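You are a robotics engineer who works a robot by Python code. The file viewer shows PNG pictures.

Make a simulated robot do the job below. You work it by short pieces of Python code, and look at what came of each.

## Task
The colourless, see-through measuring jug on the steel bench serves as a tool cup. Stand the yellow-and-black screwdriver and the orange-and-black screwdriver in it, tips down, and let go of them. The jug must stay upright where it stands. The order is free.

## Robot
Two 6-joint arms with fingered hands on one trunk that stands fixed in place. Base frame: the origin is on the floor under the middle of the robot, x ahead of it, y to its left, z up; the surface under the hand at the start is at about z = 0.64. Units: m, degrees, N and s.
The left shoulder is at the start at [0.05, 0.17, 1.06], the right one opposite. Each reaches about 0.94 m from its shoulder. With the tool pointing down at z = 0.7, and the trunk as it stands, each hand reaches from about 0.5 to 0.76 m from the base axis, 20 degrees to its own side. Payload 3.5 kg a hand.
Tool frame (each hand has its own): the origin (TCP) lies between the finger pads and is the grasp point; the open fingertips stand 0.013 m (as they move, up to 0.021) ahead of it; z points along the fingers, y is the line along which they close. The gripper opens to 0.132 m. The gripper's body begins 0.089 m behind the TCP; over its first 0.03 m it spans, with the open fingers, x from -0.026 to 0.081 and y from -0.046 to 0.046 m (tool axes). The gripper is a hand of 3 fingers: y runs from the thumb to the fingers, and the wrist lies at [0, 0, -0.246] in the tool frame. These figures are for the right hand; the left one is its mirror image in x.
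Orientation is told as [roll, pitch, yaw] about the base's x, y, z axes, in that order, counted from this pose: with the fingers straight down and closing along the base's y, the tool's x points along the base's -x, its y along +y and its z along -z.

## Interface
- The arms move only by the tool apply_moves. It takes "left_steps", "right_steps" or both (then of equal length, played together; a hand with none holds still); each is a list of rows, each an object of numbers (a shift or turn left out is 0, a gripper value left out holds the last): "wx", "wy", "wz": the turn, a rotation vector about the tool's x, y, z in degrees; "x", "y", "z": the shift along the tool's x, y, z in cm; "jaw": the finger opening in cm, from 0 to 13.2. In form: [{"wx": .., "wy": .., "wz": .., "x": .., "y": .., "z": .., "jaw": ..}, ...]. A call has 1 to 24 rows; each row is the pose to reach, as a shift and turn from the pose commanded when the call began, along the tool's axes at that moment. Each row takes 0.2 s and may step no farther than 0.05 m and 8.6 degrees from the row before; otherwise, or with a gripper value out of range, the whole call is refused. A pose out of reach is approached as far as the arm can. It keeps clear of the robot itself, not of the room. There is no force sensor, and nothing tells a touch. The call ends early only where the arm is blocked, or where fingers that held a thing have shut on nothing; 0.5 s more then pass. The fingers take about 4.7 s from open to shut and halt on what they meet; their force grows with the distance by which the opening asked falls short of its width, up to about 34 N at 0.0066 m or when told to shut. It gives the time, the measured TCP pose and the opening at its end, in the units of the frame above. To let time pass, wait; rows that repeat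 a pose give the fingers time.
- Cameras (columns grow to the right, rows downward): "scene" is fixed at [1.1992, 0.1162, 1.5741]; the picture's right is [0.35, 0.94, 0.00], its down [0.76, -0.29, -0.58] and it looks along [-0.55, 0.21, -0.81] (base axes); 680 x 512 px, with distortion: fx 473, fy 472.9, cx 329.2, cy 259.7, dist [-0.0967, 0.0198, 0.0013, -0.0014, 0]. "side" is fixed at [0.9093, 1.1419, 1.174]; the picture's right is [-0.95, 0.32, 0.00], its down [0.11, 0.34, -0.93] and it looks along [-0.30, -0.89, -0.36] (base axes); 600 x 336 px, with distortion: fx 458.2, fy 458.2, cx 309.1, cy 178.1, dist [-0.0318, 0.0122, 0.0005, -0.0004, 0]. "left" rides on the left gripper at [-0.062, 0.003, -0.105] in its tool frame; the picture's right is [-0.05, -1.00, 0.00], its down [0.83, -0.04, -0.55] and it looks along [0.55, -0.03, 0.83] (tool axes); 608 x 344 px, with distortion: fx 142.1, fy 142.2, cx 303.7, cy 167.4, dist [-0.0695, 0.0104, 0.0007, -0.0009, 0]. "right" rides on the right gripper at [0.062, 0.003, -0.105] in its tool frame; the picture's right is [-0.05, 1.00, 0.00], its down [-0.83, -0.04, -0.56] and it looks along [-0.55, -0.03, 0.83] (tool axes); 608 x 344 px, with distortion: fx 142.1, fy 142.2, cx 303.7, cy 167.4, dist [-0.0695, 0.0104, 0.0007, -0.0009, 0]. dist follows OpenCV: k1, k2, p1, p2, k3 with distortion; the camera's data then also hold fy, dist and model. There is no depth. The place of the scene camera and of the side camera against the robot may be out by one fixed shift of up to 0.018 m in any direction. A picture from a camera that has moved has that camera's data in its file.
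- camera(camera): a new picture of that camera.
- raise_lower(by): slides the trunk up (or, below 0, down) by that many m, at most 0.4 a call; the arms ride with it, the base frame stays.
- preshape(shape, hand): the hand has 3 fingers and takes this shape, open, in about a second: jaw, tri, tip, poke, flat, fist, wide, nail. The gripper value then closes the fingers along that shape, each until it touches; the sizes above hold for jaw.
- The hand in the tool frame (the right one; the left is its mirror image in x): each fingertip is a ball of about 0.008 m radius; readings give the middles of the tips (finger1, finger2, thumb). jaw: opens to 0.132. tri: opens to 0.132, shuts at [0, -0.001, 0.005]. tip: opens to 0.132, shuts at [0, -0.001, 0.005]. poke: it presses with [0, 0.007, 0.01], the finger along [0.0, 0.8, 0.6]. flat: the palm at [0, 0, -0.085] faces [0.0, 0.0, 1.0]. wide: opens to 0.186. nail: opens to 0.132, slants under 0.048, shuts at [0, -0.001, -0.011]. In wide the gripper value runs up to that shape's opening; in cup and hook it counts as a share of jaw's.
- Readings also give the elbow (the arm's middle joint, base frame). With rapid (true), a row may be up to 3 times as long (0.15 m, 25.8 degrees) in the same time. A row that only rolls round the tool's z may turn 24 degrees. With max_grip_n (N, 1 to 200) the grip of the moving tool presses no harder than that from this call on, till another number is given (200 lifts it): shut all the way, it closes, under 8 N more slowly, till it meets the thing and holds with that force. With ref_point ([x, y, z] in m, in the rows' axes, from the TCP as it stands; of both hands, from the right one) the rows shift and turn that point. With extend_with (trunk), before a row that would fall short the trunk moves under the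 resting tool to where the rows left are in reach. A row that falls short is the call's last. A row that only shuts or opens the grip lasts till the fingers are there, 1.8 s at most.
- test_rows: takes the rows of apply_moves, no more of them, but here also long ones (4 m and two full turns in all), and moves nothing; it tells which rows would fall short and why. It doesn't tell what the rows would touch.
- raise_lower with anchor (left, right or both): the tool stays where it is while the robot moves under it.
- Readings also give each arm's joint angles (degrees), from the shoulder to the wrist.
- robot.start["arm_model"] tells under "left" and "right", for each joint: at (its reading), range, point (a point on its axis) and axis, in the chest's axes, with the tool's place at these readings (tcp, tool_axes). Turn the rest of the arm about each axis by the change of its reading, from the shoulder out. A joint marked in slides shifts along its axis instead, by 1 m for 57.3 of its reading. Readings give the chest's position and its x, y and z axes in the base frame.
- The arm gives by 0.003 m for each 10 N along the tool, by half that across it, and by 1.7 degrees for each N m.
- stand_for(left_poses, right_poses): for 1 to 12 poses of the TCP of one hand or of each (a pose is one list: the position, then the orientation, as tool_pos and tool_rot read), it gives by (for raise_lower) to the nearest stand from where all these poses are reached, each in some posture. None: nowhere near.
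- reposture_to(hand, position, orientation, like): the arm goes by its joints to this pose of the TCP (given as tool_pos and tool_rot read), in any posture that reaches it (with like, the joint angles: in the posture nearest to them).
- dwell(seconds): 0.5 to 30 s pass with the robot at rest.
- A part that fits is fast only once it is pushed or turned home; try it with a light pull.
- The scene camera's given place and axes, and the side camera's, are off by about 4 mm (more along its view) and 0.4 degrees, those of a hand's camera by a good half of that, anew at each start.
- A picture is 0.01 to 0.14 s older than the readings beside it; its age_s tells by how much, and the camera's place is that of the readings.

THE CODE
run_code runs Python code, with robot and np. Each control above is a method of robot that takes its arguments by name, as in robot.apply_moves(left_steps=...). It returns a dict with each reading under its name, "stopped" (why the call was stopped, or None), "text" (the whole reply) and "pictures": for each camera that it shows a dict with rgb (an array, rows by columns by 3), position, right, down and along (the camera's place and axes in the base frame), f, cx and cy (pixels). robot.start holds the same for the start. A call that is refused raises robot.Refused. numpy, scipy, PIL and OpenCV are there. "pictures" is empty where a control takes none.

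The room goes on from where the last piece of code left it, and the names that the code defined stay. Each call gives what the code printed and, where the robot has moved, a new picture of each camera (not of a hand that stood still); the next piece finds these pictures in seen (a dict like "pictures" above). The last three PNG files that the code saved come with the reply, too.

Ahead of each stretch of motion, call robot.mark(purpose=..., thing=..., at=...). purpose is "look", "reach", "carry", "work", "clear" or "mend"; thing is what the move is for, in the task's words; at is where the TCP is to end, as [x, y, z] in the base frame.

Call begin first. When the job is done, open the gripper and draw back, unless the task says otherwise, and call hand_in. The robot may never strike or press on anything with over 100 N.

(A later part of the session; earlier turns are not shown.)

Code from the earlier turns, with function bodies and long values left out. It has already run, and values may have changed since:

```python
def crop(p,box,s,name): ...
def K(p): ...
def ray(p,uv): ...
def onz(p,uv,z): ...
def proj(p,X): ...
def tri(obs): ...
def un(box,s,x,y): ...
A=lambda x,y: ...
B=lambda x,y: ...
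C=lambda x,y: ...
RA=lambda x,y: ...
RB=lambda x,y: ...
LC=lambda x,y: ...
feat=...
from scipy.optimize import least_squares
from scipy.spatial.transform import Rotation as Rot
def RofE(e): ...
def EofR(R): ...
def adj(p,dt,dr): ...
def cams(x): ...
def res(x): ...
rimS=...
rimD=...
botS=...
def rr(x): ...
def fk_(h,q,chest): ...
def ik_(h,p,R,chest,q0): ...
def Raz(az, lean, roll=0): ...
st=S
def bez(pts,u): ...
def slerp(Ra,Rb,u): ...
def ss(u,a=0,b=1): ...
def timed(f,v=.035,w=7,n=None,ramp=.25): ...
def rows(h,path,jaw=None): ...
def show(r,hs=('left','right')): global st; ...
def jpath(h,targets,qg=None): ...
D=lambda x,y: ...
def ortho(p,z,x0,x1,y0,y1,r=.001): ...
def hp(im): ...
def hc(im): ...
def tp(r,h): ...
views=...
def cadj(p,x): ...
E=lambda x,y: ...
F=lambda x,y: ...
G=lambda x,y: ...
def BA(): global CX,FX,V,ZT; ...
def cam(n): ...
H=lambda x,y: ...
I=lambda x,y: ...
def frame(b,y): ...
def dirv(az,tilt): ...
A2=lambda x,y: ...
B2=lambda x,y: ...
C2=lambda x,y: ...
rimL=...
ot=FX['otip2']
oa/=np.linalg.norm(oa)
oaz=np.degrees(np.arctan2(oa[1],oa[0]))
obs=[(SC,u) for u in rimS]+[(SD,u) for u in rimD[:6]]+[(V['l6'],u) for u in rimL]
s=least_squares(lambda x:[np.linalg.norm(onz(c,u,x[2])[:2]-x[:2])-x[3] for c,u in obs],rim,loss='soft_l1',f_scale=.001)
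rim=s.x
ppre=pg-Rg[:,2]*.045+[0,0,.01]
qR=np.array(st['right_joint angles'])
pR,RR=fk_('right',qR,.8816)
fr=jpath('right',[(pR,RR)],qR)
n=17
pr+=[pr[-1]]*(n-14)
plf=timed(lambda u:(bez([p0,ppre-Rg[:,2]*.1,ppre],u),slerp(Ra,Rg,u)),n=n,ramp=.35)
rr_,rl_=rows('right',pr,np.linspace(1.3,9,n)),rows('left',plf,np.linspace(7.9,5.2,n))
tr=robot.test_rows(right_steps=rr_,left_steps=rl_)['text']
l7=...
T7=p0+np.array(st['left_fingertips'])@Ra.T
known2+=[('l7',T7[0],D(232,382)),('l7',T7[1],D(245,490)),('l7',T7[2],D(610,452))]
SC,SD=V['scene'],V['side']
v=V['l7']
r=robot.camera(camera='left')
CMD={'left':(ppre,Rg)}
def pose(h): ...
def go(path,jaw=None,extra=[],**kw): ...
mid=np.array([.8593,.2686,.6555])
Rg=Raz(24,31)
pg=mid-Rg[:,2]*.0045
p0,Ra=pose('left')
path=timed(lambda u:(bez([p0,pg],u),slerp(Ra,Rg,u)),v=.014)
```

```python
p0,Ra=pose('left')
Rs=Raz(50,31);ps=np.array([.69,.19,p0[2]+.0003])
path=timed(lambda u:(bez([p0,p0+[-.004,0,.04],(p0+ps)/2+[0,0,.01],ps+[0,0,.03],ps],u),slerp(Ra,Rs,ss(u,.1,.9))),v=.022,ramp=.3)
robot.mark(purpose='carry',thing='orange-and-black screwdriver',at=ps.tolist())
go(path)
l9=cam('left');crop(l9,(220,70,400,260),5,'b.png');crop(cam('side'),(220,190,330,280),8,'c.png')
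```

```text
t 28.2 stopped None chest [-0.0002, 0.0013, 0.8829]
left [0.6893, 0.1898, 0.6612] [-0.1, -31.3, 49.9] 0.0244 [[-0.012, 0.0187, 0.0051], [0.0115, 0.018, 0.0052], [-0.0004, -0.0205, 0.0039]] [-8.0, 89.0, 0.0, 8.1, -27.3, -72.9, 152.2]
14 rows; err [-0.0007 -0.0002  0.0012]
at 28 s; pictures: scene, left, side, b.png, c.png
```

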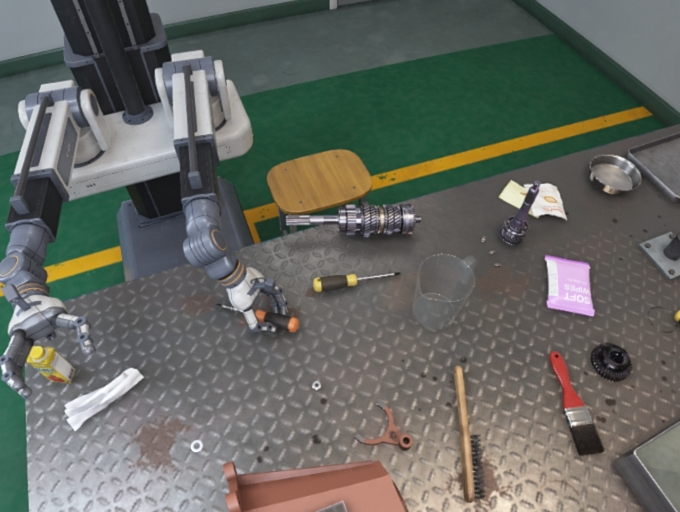

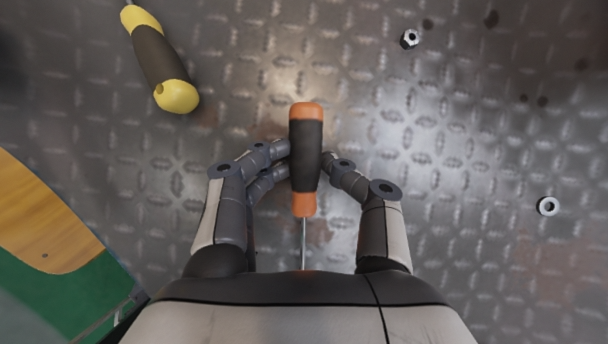

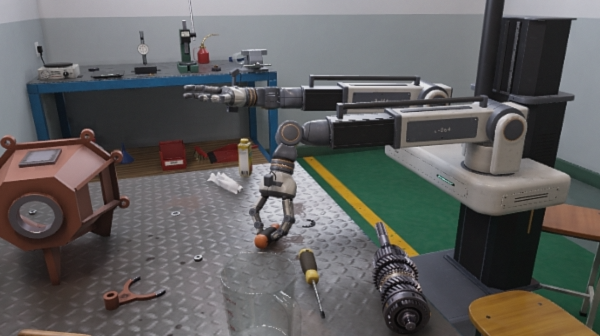

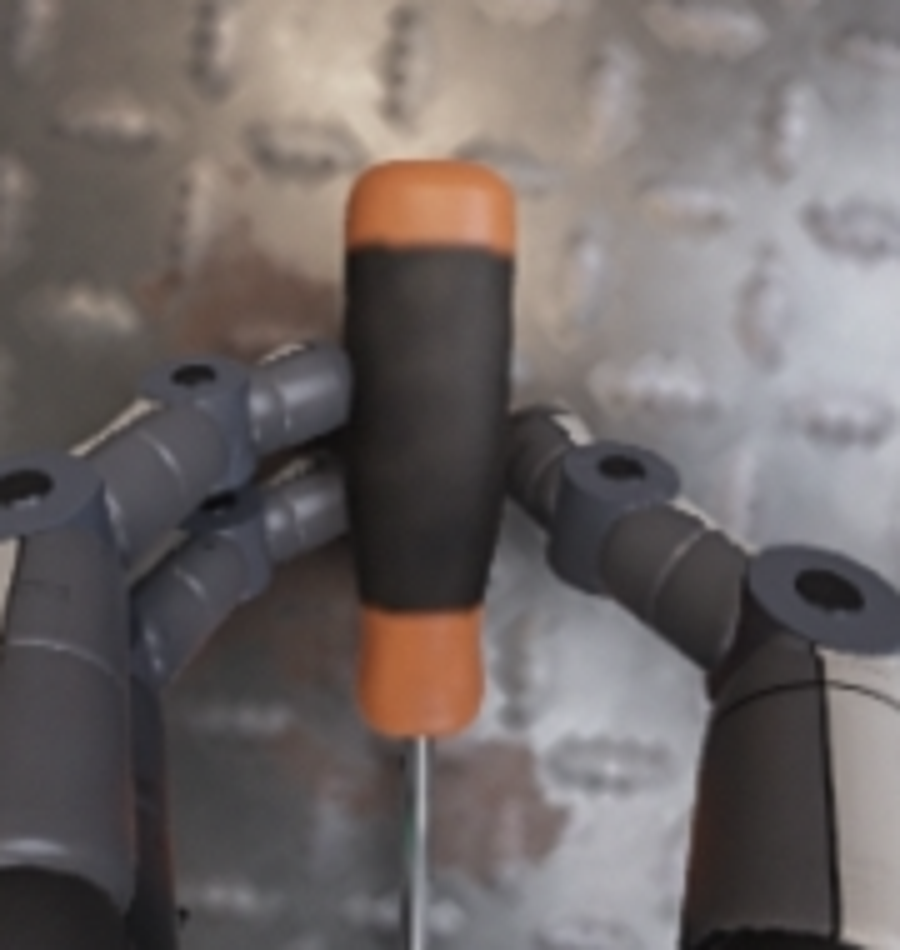

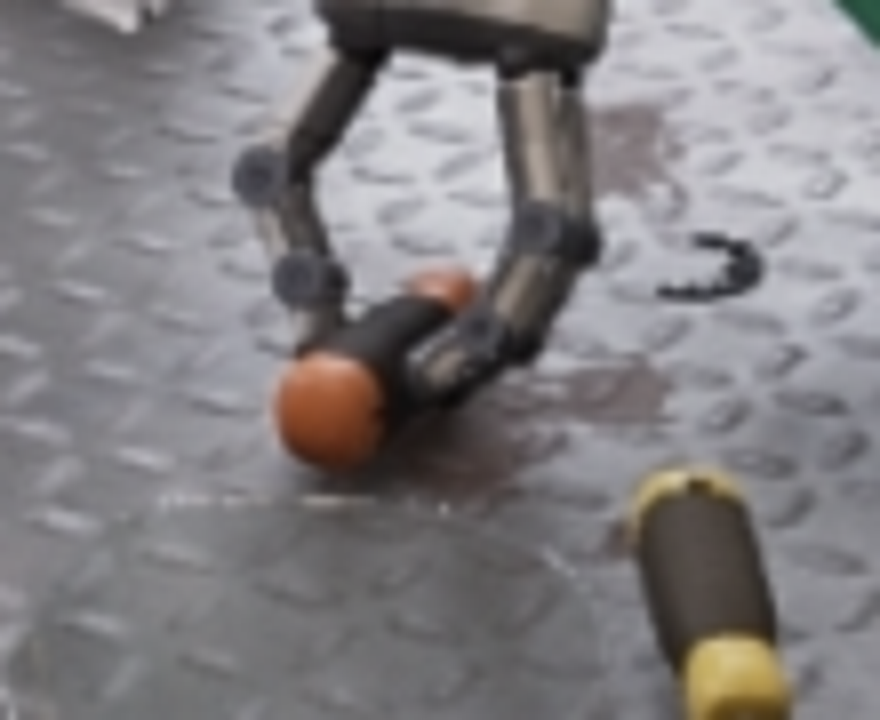

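```python
p0,Ra=pose('left')
m0=p0+Ra[:,2]*.0045;m1=m0+dirv(50.5,90)*.017;m1[2]=.6562
Rg=Raz(50.5,-9);pg=m1-Rg[:,2]*.0045
robot.mark(purpose='reach',thing='orange-and-black screwdriver',at=pg.tolist())
pd=p0+[0,0,-.0008]
path=[(pd,Ra),(pd,Ra)]+timed(lambda u:(bez([pd,(pd+pg)/2+[0,0,.006],pg],u),slerp(Ra,Rg,u)),w=6.5)
go(path,[0]+[4.6]*(len(path)-1))
l10=cam('left');crop(l10,(220,70,400,260),5,'b.png');crop(cam('side'),(220,190,330,280),8,'c.png')
```

```text
t 31.5 stopped None chest [-0.0001, 0.0014, 0.8829]
left [0.7026, 0.2054, 0.6609] [-0.1, 8.9, 50.5] 0.0471 [[-0.0116, 0.0308, 0.0047], [0.0121, 0.0326, 0.005], [0.0004, -0.0317, 0.0037]] [5.5, 91.9, 0.0, 14.9, 6.5, -98.1, 135.6]
11 rows; err [0.0002 0.0001 0.0003]
at 32 s; pictures: scene, left, side, b.png, c.png
```

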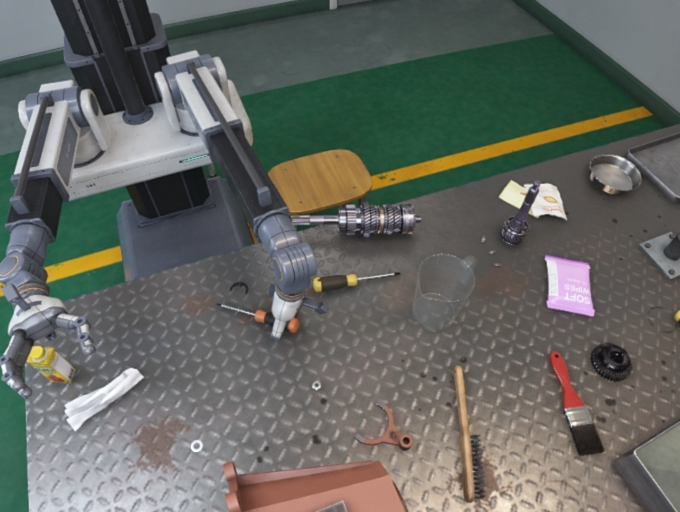

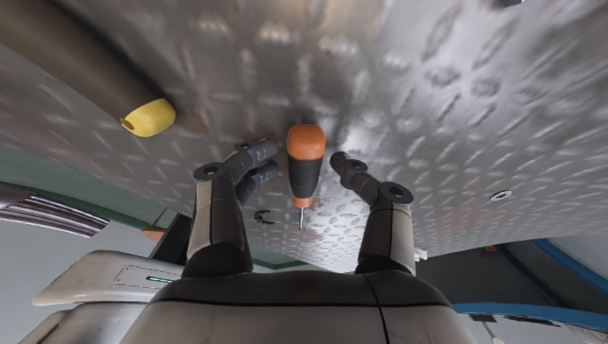

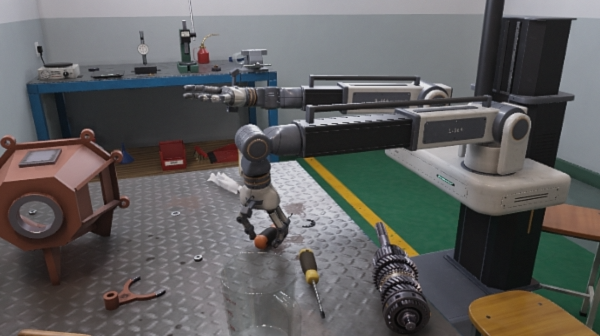

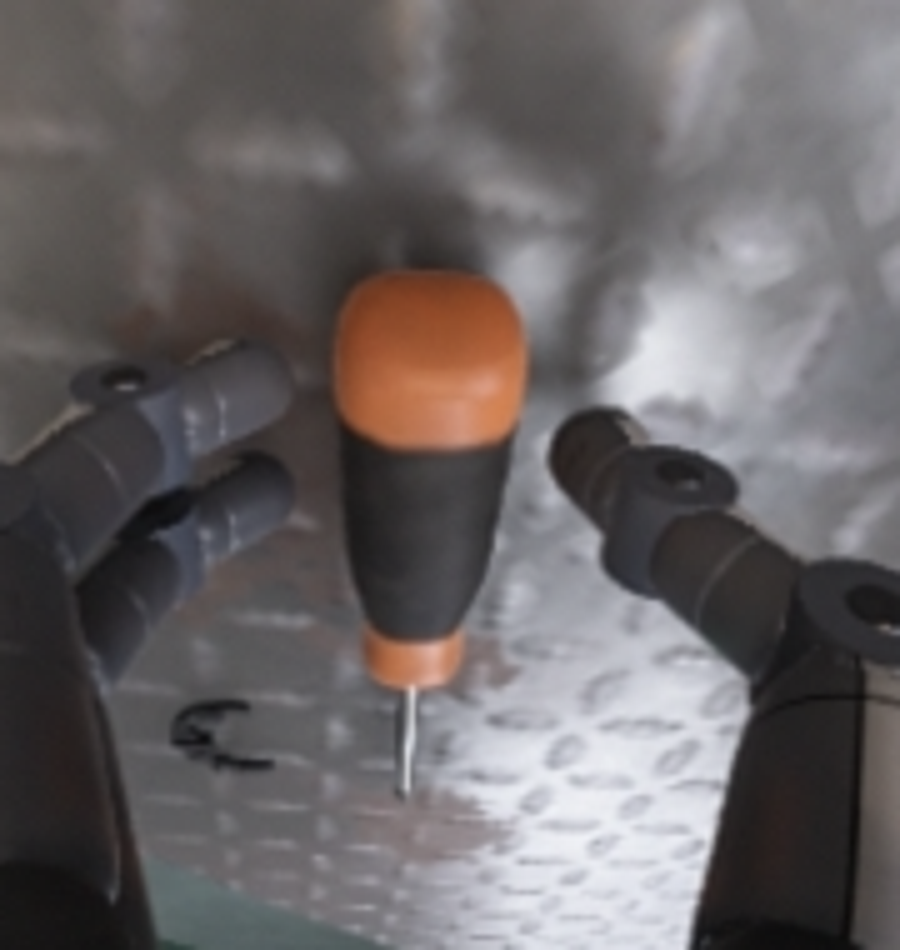

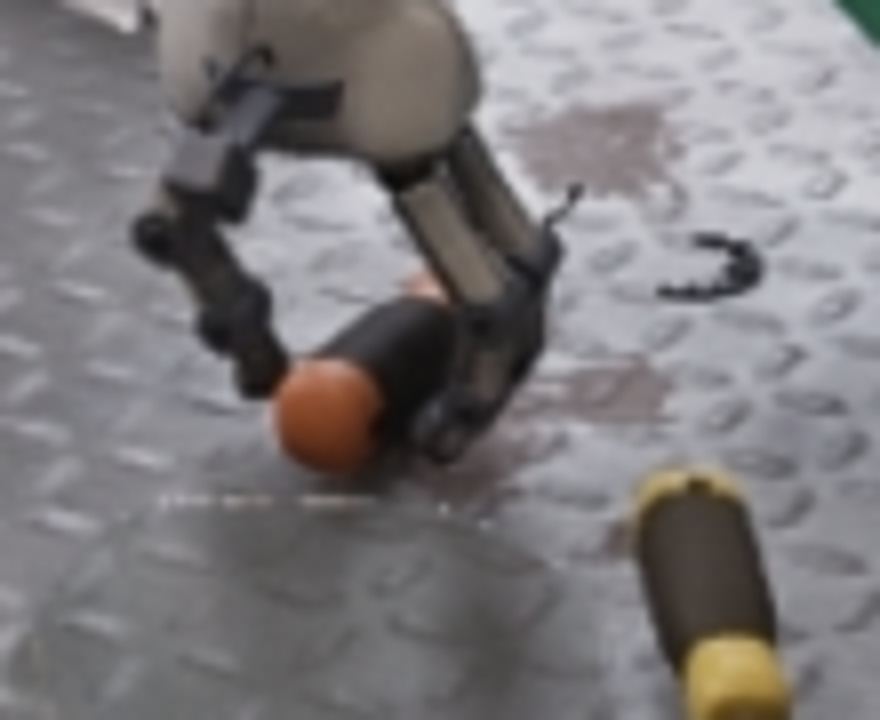

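```python
show(robot.apply_moves(left_steps=[{'jaw':0}],max_grip_n=28),['left'])
l11=cam('left');s11=cam('scene');crop(l11,(220,70,400,260),5,'b.png');crop(s11,(205,285,315,350),8,'a.png')
J_=lambda x,y:un((220,190),8,x,y)
tipW,e=tri([(l11,D(403,800)),(SD,J_(578,186))]);print(tipW,e)
p0,Ra=pose('left');mT=np.array([0,0,.0045]);m=p0+Ra@mT;print(np.linalg.norm(m-tipW))
tipT=Ra.T@(tipW-p0);bT=(mT-tipT)/np.linalg.norm(mT-tipT);print(tipT,bT)
JC=np.array([.787,.536,0]);AZ=26
tipF=JC+dirv(AZ,90)*-.004+dirv(AZ+90,90)*.006
RF=frame(dirv(AZ,18),dirv(AZ+90,90))@frame(bT,np.array([0,1.,0])).T
tipP=tipF+[0,0,.815]
def f(u):
    R=slerp(Ra,RF,ss(u,-.15,1.0)-ss(0,-.15,1.0)*(1-u));t=bez([tipW,tipW+[.01,.02,.12],tipP+[-.04,-.12,.07],tipP],u);return t-R@tipT,R
path=timed(f,v=.033,w=6,ramp=.3);q=st['left_joint angles'];print(len(path))
for p,R in path[::2]: q=ik_('left',p,R,.8825,q);print(p,p+R@tipT,q.round(1))
```

```text
t 33.2 stopped None chest [-0.0002, 0.0014, 0.8829]
left [0.7024, 0.2054, 0.6608] [0.0, 8.9, 50.5] 0.0255 [[-0.012, 0.0193, 0.0046], [0.0122, 0.0221, 0.0056], [0.0007, -0.0184, 0.0029]] [5.5, 91.9, 0.0, 14.9, 6.4, -98.1, 135.6]
[0.5962 0.076  0.6495] [0.00012641609508860506, 0.00012641609508859844]
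0.16677269121259256
[ 0.1636 -0.0003  0.0371] [-0.9807  0.0019 -0.1955]
24
[0.7027 0.2055 0.663 ] [0.5964 0.0763 0.6512] [  5.4  92.    0.   14.9   6.3 -98.1 135.6]
[0.7052 0.2078 0.681 ] [0.598  0.0799 0.6641] [  5.2  93.6   0.   14.7   5.3 -98.2 135.2]
[0.712  0.2167 0.7157] [0.6034 0.0921 0.6875] [  5.1  96.7   0.   14.5   3.  -98.1 133.9]
[0.7243 0.237  0.765 ] [0.6148 0.1189 0.7182] [  5.4 100.9   0.   14.4  -0.6 -96.9 131. ]
[0.74   0.2681 0.8203] [0.6322 0.1605 0.7502] [  6.4 105.4   0.   14.4  -4.7 -93.8 126.5]
[0.7554 0.3051 0.8721] [0.653  0.2109 0.7786] [  8.  109.    0.   14.3  -8.  -89.  121.3]
[0.77   0.3481 0.9194] [0.6772 0.2702 0.8034] [ 10.5 111.7   0.   14.1 -10.1 -82.1 115.6]
[0.7837 0.3981 0.9592] [0.7048 0.3389 0.8236] [ 14.1 113.2   0.   13.9 -10.3 -73.  109. ]
[0.7971 0.456  0.986 ] [0.7352 0.416  0.8353] [ 18.8 112.9   0.   13.8  -7.9 -62.2 101.5]
[0.8092 0.5086 0.9917] [0.7601 0.4817 0.8336] [ 23.1 111.1   0.   14.2  -3.6 -53.5  94.6]
[0.8182 0.5428 0.9842] [0.7744 0.5209 0.8238] [ 25.8 109.3   0.   14.7  -0.4 -49.   90.5]
[0.823  0.5587 0.9769] [0.7801 0.5377 0.8161] [ 26.9 108.3   0.   15.1   1.  -47.6  88.8]
at 33 s; pictures: scene, left, side, b.png, a.png
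```

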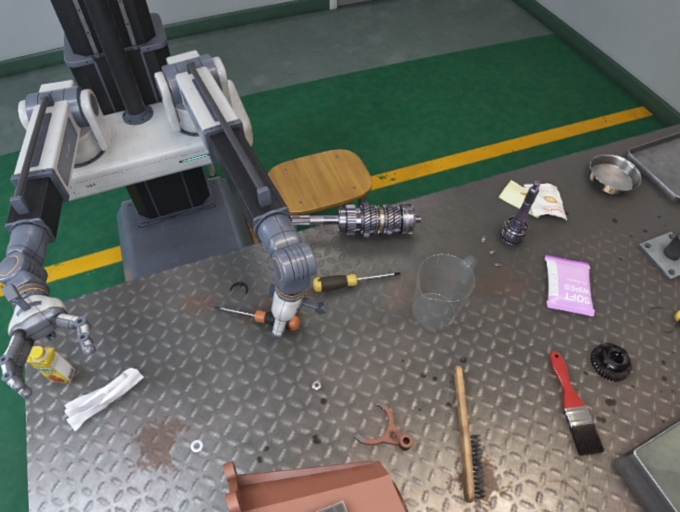

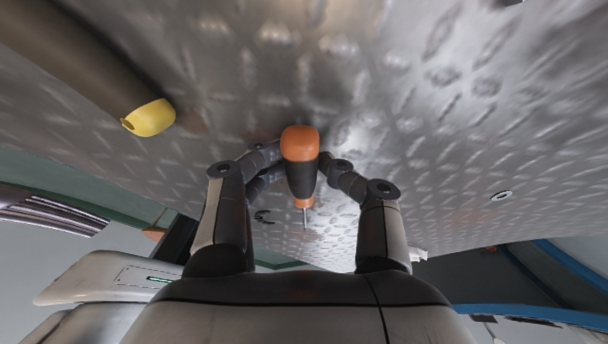

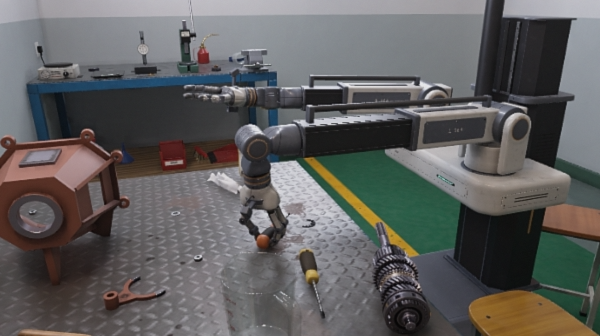

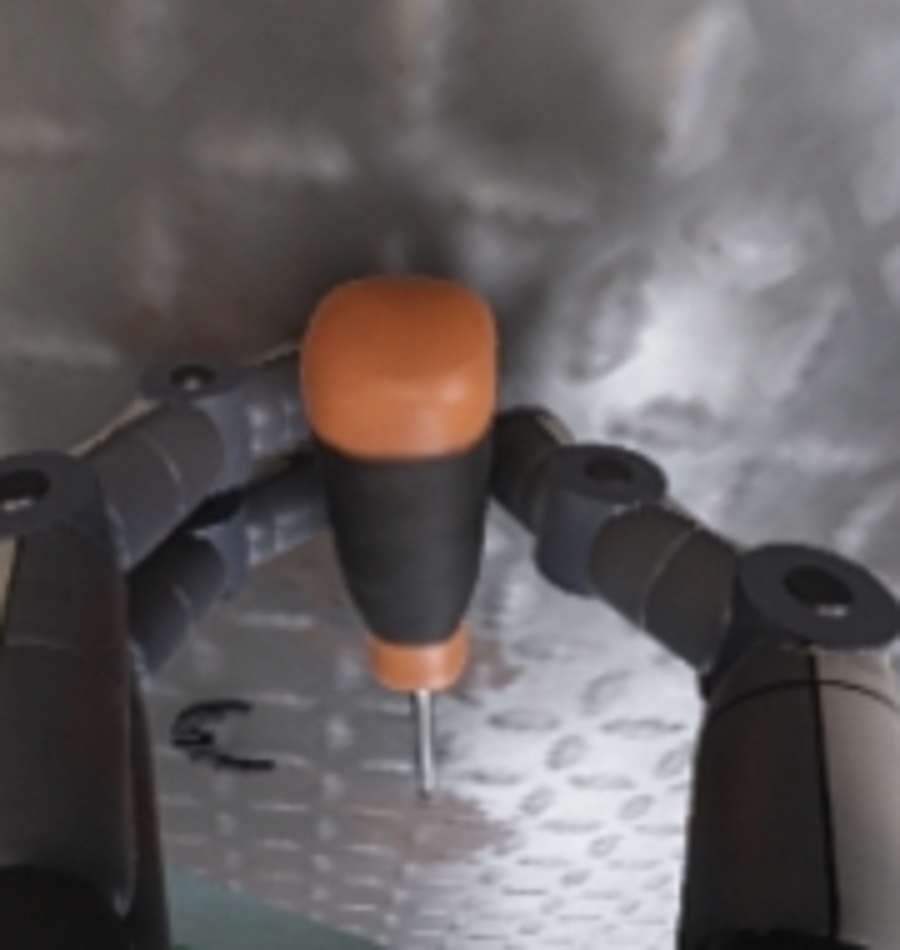

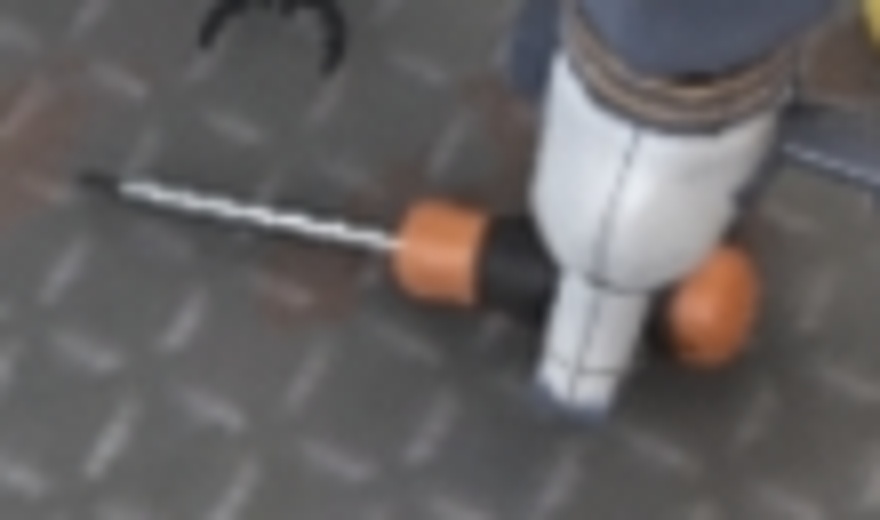

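```python
K_=lambda x,y:un((205,285),8,x,y)
tipW,e=tri([(l11,D(427,798)),(s11,K_(80,180))]);print(tipW,e)
capW,e=tri([(l11,D(400,368)),(s11,K_(712,304)),(SD,(263.5,240.8))]);print(capW,e,np.linalg.norm(capW-tipW))
tipT=Ra.T@(tipW-p0);bT=Ra.T@(capW-tipW);bT/=np.linalg.norm(bT);print(tipT,bT,tipT+bT*((mT-tipT)@bT))
RF=frame(dirv(AZ,18),dirv(AZ+90,90))@frame(bT,np.array([0,1.,0])).T
robot.mark(purpose='carry',thing='orange-and-black screwdriver',at=f(1)[0].tolist())
go(timed(lambda u:f(u*.14),v=.018))
def cen(c,box,col='o'):
    a=np.asarray(c['rgb']).astype(float)[box[1]:box[3],box[0]:box[2]]
    m=(a[...,0]>1.5*a[...,1])&(a[...,0]>2*a[...,2])&(a[...,0]>70) if col=='o' else (a[...,0]>1.6*a[...,2])&(a[...,1]>1.5*a[...,2])&(a[...,0]>70)
    y,x=np.nonzero(m);return np.array([x.mean()+box[0],y.mean()+box[1],len(x)])
l12=cam('left');crop(l12,(220,70,400,260),5,'b.png')
for c in(l11,l12):print(cen(c,(275,115,330,175)),cen(c,(285,185,325,220)))
```

```text
[0.6008 0.0671 0.6463] [0.0006521173949029003, 0.0006521173949029048]
[0.71   0.2237 0.6613] [0.0009247466242351453, 0.0017845301134538601, 0.0010542315858124275] 0.19153327362215472
[ 0.167  -0.0095  0.0409] [-0.9693  0.0802 -0.2323] [0.0011 0.0042 0.0012]
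t 35.1 stopped None chest [-0.0001, 0.0014, 0.8829]
left [0.7184, 0.2217, 0.734] [-1.1, 1.1, 47.6] 0.0251 [[-0.012, 0.0193, 0.0046], [0.0122, 0.0221, 0.0056], [0.0007, -0.0184, 0.0029]] [5.1, 98.4, 0.0, 14.7, 1.6, -98.5, 132.7]
6 rows; err [ 0.001  -0.0011 -0.    ]
[ 298.5397  142.2279 1084.    ] [298.6047 202.6744  43.    ]
[ 298.4112  143.3095 1092.    ] [299.6327 201.5102  49.    ]
at 35 s; pictures: scene, left, side, b.png
```

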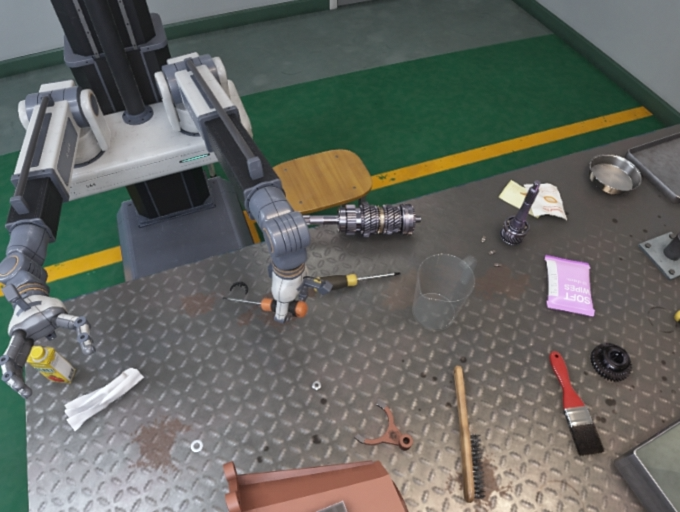

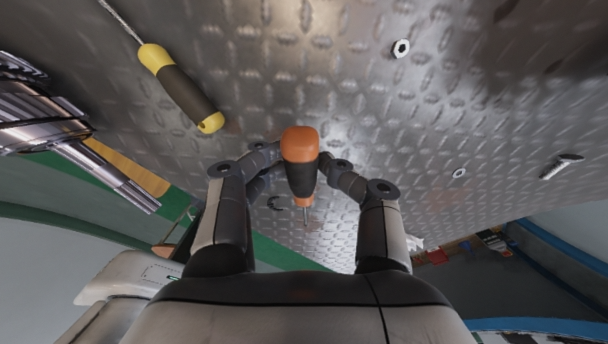

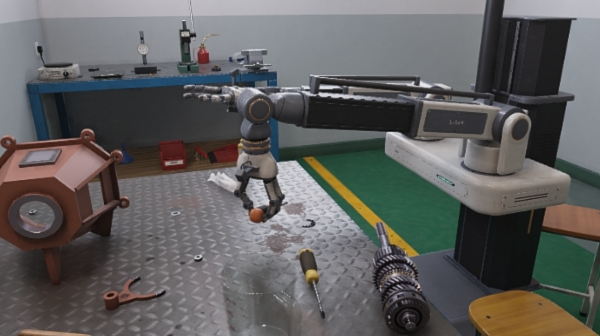

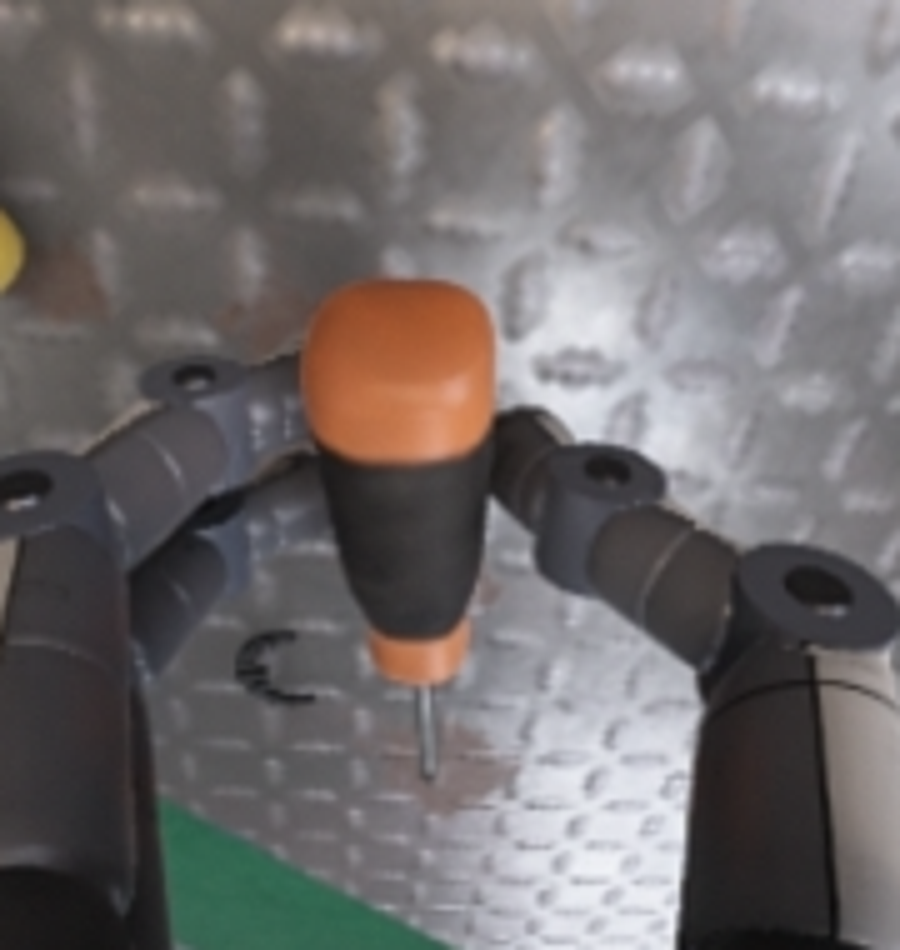

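```python
l13=cam('left');d=cen(l13,(275,115,330,175))-cen(l12,(275,115,330,175));print(d)
if abs(d[1])<.6:
    Rs_=Rot.from_euler('y',-2.3,degrees=True).as_matrix();tipT=mT+Rs_@(tipT-mT);bT=Rs_@bT;print(tipT,bT)
    RF=frame(dirv(AZ,18),dirv(AZ+90,90))@frame(bT,np.array([0,1.,0])).T
    p0,Ra=pose('left');t0=p0+Ra@tipT
    def f(u):
        R=slerp(Ra,RF,1-(1-u)**1.3);t=bez([t0,t0+[.02,.05,.08],tipP+[-.04,-.12,.06],tipP],u);return t-R@tipT,R
    robot.mark(purpose='carry',thing='orange-and-black screwdriver',at=f(1)[0].tolist())
    go(timed(f,v=.035,w=6.5,ramp=.3))
    l14,s14,d14=cam('left'),cam('scene'),cam('side')
    print(cen(l14,(275,115,330,175)))
    crop(l14,(220,90,400,280),5,'a.png');crop(s14,(400,200,540,340),6,'b.png');crop(d14,(170,100,330,336),4,'c.png')
```

```text
[ 0.1205  0.0184 12.    ]
[ 0.1654 -0.0095  0.0476] [-0.9592  0.0802 -0.271 ]
Traceback (most recent call last):
  File "code26", line 10, in <module>
    go(timed(f,v=.035,w=6.5,ramp=.3))
    ~~^^^^^^^^^^^^^^^^^^^^^^^^^^^^^^^
  File "code21", line 11, in go
    assert 'every row is in reach' in tr,tr
           ^^^^^^^^^^^^^^^^^^^^^^^^^^^^^
AssertionError: left hand would fall short: row 17, 18, 19, 20 (row 17: joint 3 at its end (1 is at the shoulder); short by 0.02 m and 2.0 degrees; the last pose is in reach with the trunk moved by 0.05 m; with extend_with the robot looks for a place from which the rows are in reach)
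left fingertips at the last pose, as now bent (base frame): [[0.832, 0.581, 0.987], [0.818, 0.579, 0.967], [0.839, 0.544, 0.975]]
at 35 s; pictures: scene, side
```

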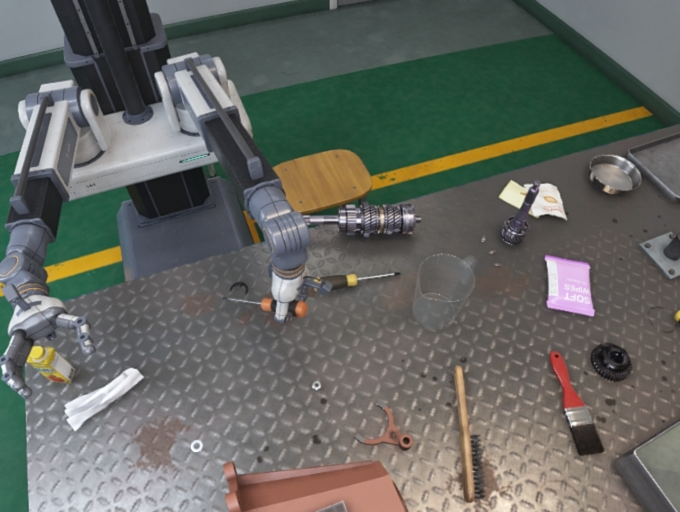

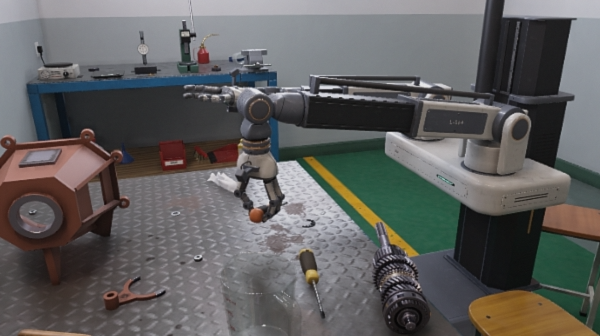

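```python
RF=frame(dirv(AZ,10),dirv(AZ+90,90))@frame(bT,np.array([0,1.,0])).T
robot.mark(purpose='carry',thing='orange-and-black screwdriver',at=f(1)[0].tolist())
go(timed(f,v=.035,w=6.5,ramp=.3))
l14,s14,d14=cam('left'),cam('scene'),cam('side')
print(cen(l14,(275,115,330,175)))
crop(l14,(220,90,400,280),5,'a.png');crop(s14,(400,200,540,340),6,'b.png');crop(d14,(170,100,330,336),4,'c.png')
```

```text
t 39.5 stopped None chest [-0.0002, 0.0017, 0.8829]
left [0.8088, 0.5498, 0.9843] [10.4, -63.8, 15.8] 0.0252 [[-0.0122, 0.0194, 0.0041], [0.0122, 0.0221, 0.0056], [0.0007, -0.0184, 0.0029]] [26.3, 108.5, 0.0, 13.7, -1.4, -44.2, 86.4]
20 rows; err [-0.      0.0013 -0.0006]
[296.1565 147.6856 703.    ]
at 39 s; pictures: scene, left, side, a.png, b.png, c.png
```

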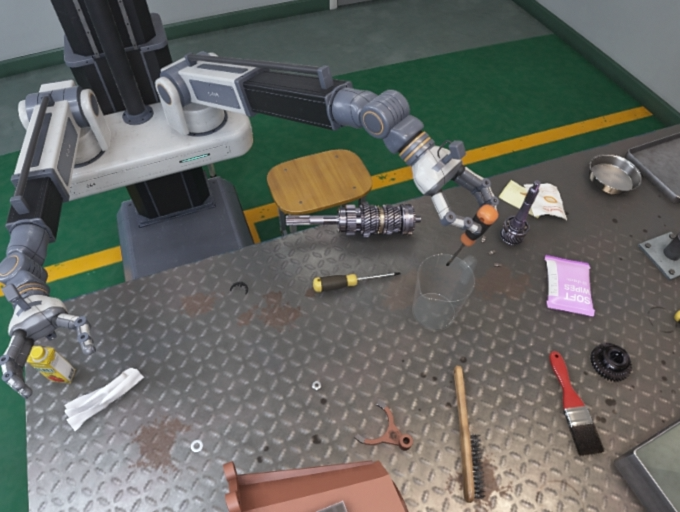

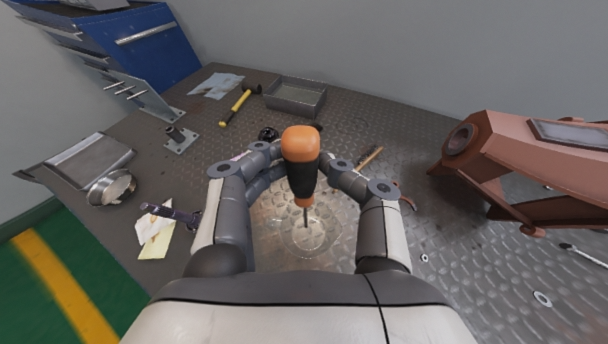

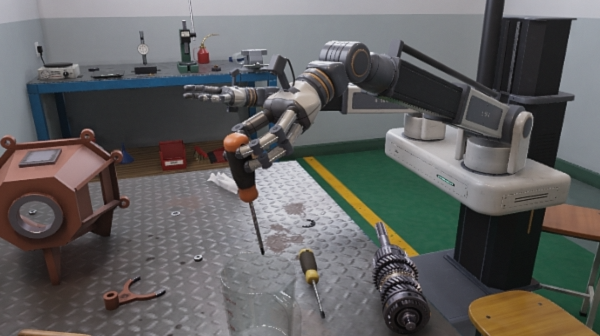

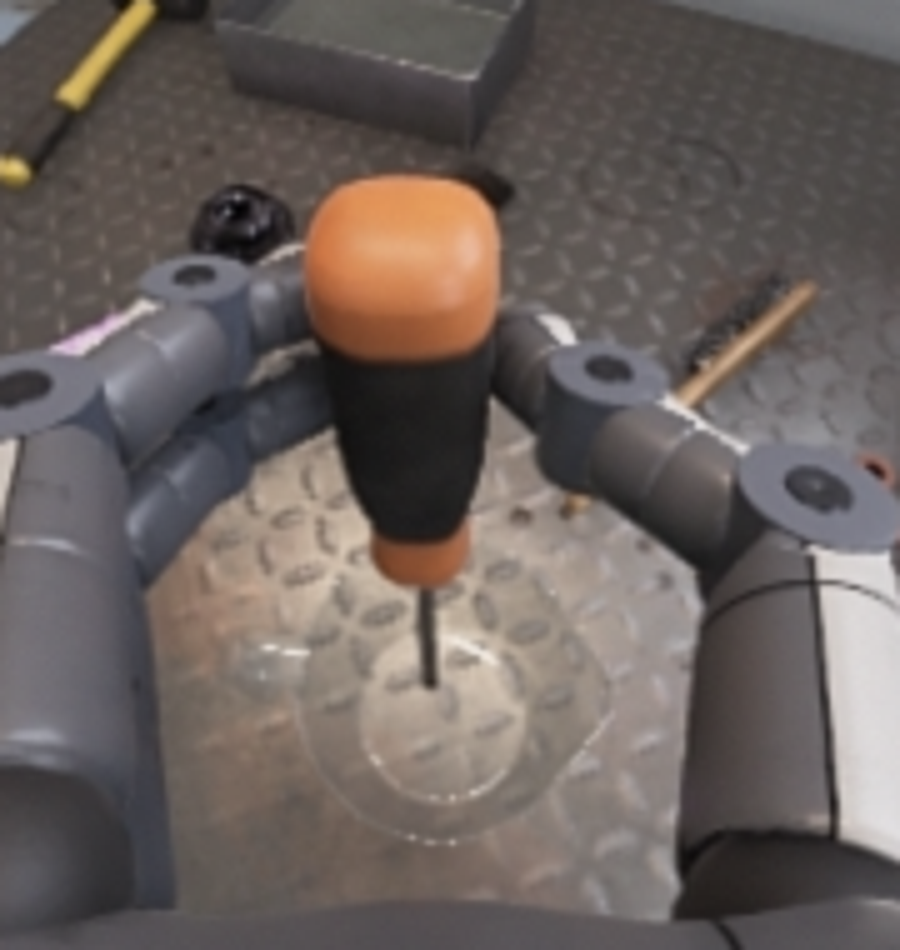

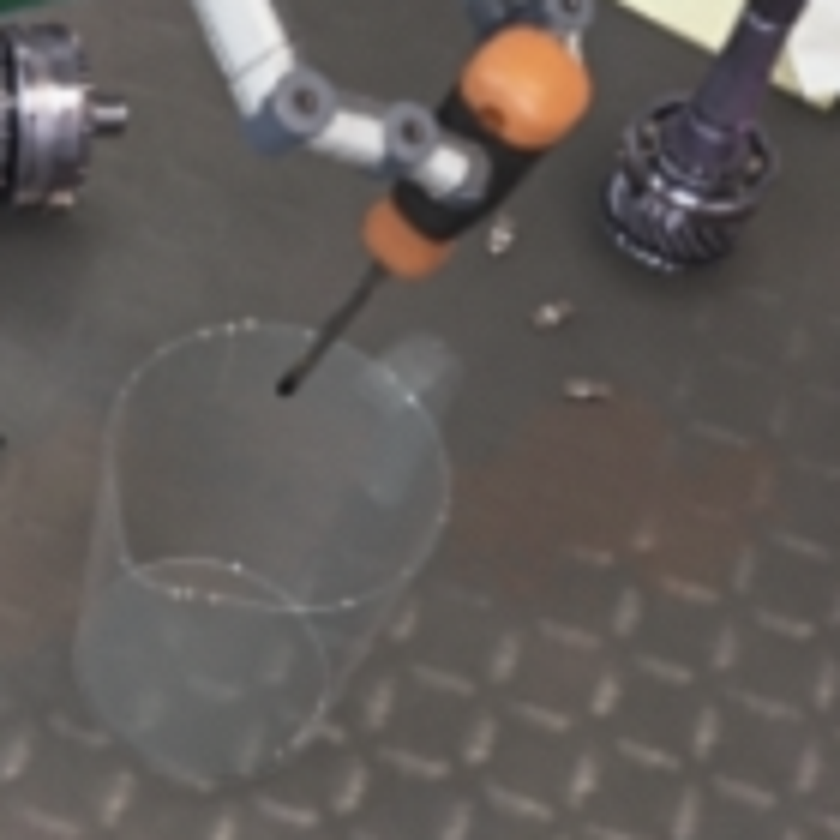

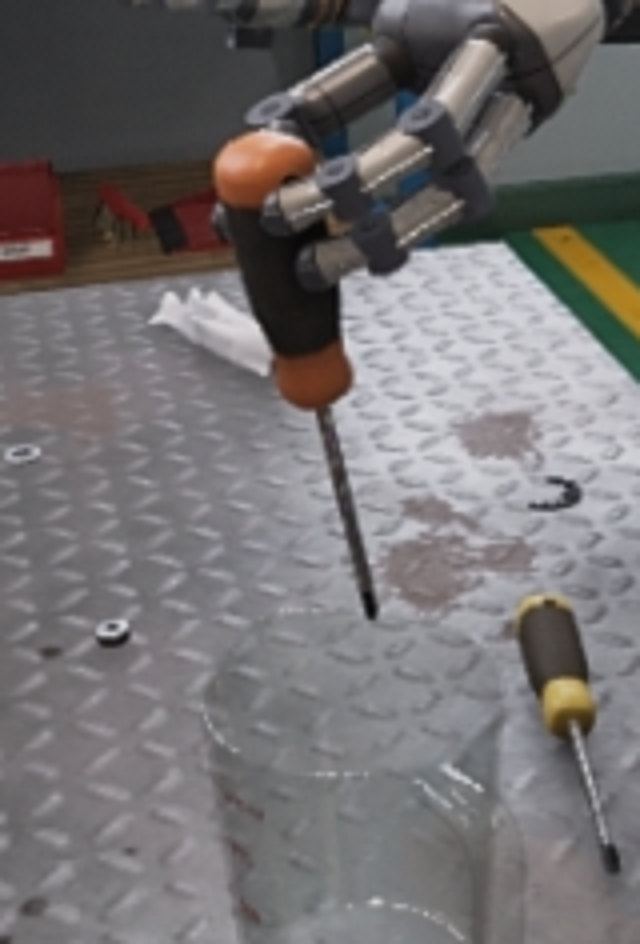

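```python
M_=lambda x,y:un((220,90),5,x,y);N_=lambda x,y:un((400,200),6,x,y);O_=lambda x,y:un((170,100),4,x,y)
p0,Ra=pose('left')
tipW,e=tri([(l14,M_(431,686)),(s14,N_(282,393)),(d14,O_(373,619))]);print(tipW,e,p0+Ra@tipT)
capW,e=tri([(l14,M_(402,270)),(s14,N_(525,88)),(d14,O_(266,170))]);print(capW,e,np.linalg.norm(capW-tipW))
rimM=[M_(*q) for q in[(300,700),(310,755),(345,805),(395,833),(445,842),(495,830),(530,803),(315,625),(540,590)]]
obs=[(SC,u) for u in rimS]+[(SD,u) for u in rimD[:6]+[C(520,312)]]+[(V['l6'],u) for u in rimL]+[(l14,u) for u in rimM]
s=least_squares(lambda x:[np.linalg.norm(onz(c,u,x[2])[:2]-x[:2])-x[3] for c,u in obs],rim,loss='soft_l1',f_scale=.001);rim=s.x;print('rim',rim,s.fun[-9:])
botM=[M_(*q) for q in[(362,720),(378,768),(410,793),(450,800),(500,777),(526,720),(510,668),(465,638)]]
ob2=[(l14,u) for u in botM]+[(SD,O_(*q)) for q in[(376,902),(405,906),(435,915),(460,935)]]+[(SC,u) for u in botS[5:]]
s=least_squares(lambda x:[np.linalg.norm(onz(c,u,x[2])[:2]-x[:2])-x[3] for c,u in ob2],[.787,.536,.645,.048],loss='soft_l1',f_scale=.001);print('bottom',s.x,s.fun)
tipT=Ra.T@(tipW-p0);bT=Ra.T@(capW-tipW);bT/=np.linalg.norm(bT);print(tipT,bT)
JC=np.array([rim[0],rim[1],0])
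def chk(tipF,b,R,rh):
    p=tipF-R@tipT;ax=tipF+b*(rim[2]-tipF[2])/b[2]
    print('TCP',p,'gap to rim',rim[3]-np.linalg.norm((ax-JC)[:2])-rh/b[2],ik_('left',p,R,.8825,st['left_joint angles']))
    for nm,q in dict(ball=[.012,.022,.005],ballopen=[.012,.032,.005],kn=[.022,.045,-.006],kn2=[.024,.06,-.035],th=[0,-.03,.004]).items():
        X=p+R@np.array(q);print('  ',nm,round(np.linalg.norm((X-JC)[:2]),4),round(X[2]-rim[2],4))
tipF=JC+dirv(AZ,90)*-.003+dirv(AZ+90,90)*.005+[0,0,.649]
for baz,g in((26,17.5),(36,17)):
    bF=dirv(baz,g);RF=frame(bF,dirv(AZ+90,90))@frame(bT,np.array([0,1.,0])).T;chk(tipF,bF,RF,.0145)
```

```text
[0.7788 0.5379 0.8144] [8.194695696640131e-05, 0.00030502892960061946, 0.0003442071443641305] [0.7807 0.5403 0.8147]
[0.8127 0.5542 1.0022] [0.0009441225231043398, 0.0008408376763325809, 0.0009430067259074902] 0.19152024327534461
rim [0.7874 0.5377 0.7853 0.0589] [-0.0006  0.0008  0.0009 -0.0002 -0.0002 -0.0009 -0.0027 -0.0014 -0.0043]
bottom [0.7878 0.5393 0.6448 0.0466] [ 0.0003  0.0004 -0.0006 -0.0008  0.0001  0.0018  0.0007 -0.0022  0.0005 -0.0006 -0.0005 -0.0016 -0.001   0.0002  0.0007 -0.0001  0.0007  0.0011]
[ 0.1668 -0.0109  0.0452] [-0.9652  0.0796 -0.249 ]
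TCP [0.8288 0.5602 0.8147] gap to rim 0.0034246166094341265 [ 26.3404  95.3335   0.      13.9752  -1.4116 -37.2624  86.5294]
   ball 0.0519 0.0183
   ballopen 0.0576 0.019
   kn 0.0578 0.0174
   kn2 0.0634 0.0322
   th 0.0569 0.025
TCP [0.8229 0.5672 0.8153] gap to rim 0.0037951873770160367 [ 27.3801  95.1897   0.      13.7579   1.2848 -36.4168  86.6548]
   ball 0.0545 0.0177
   ballopen 0.0611 0.018
   kn 0.0634 0.0155
   kn2 0.0714 0.0292
   th 0.0517 0.027
at 39 s; pictures: none, as the robot has not moved
```

```python
tipF[2]=.6475;bF=dirv(26,18);RF=frame(bF,dirv(AZ+90,90))@frame(bT,np.array([0,1.,0])).T
def f(u):
    R=slerp(Ra,RF,u);t=bez([tipW,tipF],u);return t-R@tipT,R
robot.mark(purpose='carry',thing='orange-and-black screwdriver',at=f(1)[0].tolist())
go(timed(f,v=.022,ramp=.4))
l15,s15,d15=cam('left'),cam('scene'),cam('side')
crop(l15,(220,90,400,280),5,'a.png');crop(s15,(400,200,540,340),6,'b.png');crop(d15,(180,200,330,336),6,'c.png')
```

```text
t 42.5 stopped None chest [-0.0002, 0.0017, 0.8829]
left [0.8299, 0.5614, 0.8119] [7.8, -57.2, 18.0] 0.025 [[-0.0122, 0.0194, 0.0041], [0.0127, 0.0204, 0.0038], [0.0007, -0.0184, 0.0029]] [26.4, 95.5, 0.0, 14.1, -1.4, -37.9, 86.5]
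14 rows; err [-0.0002  0.0005 -0.0009]
at 43 s; pictures: scene, left, side, a.png, b.png, c.png
```

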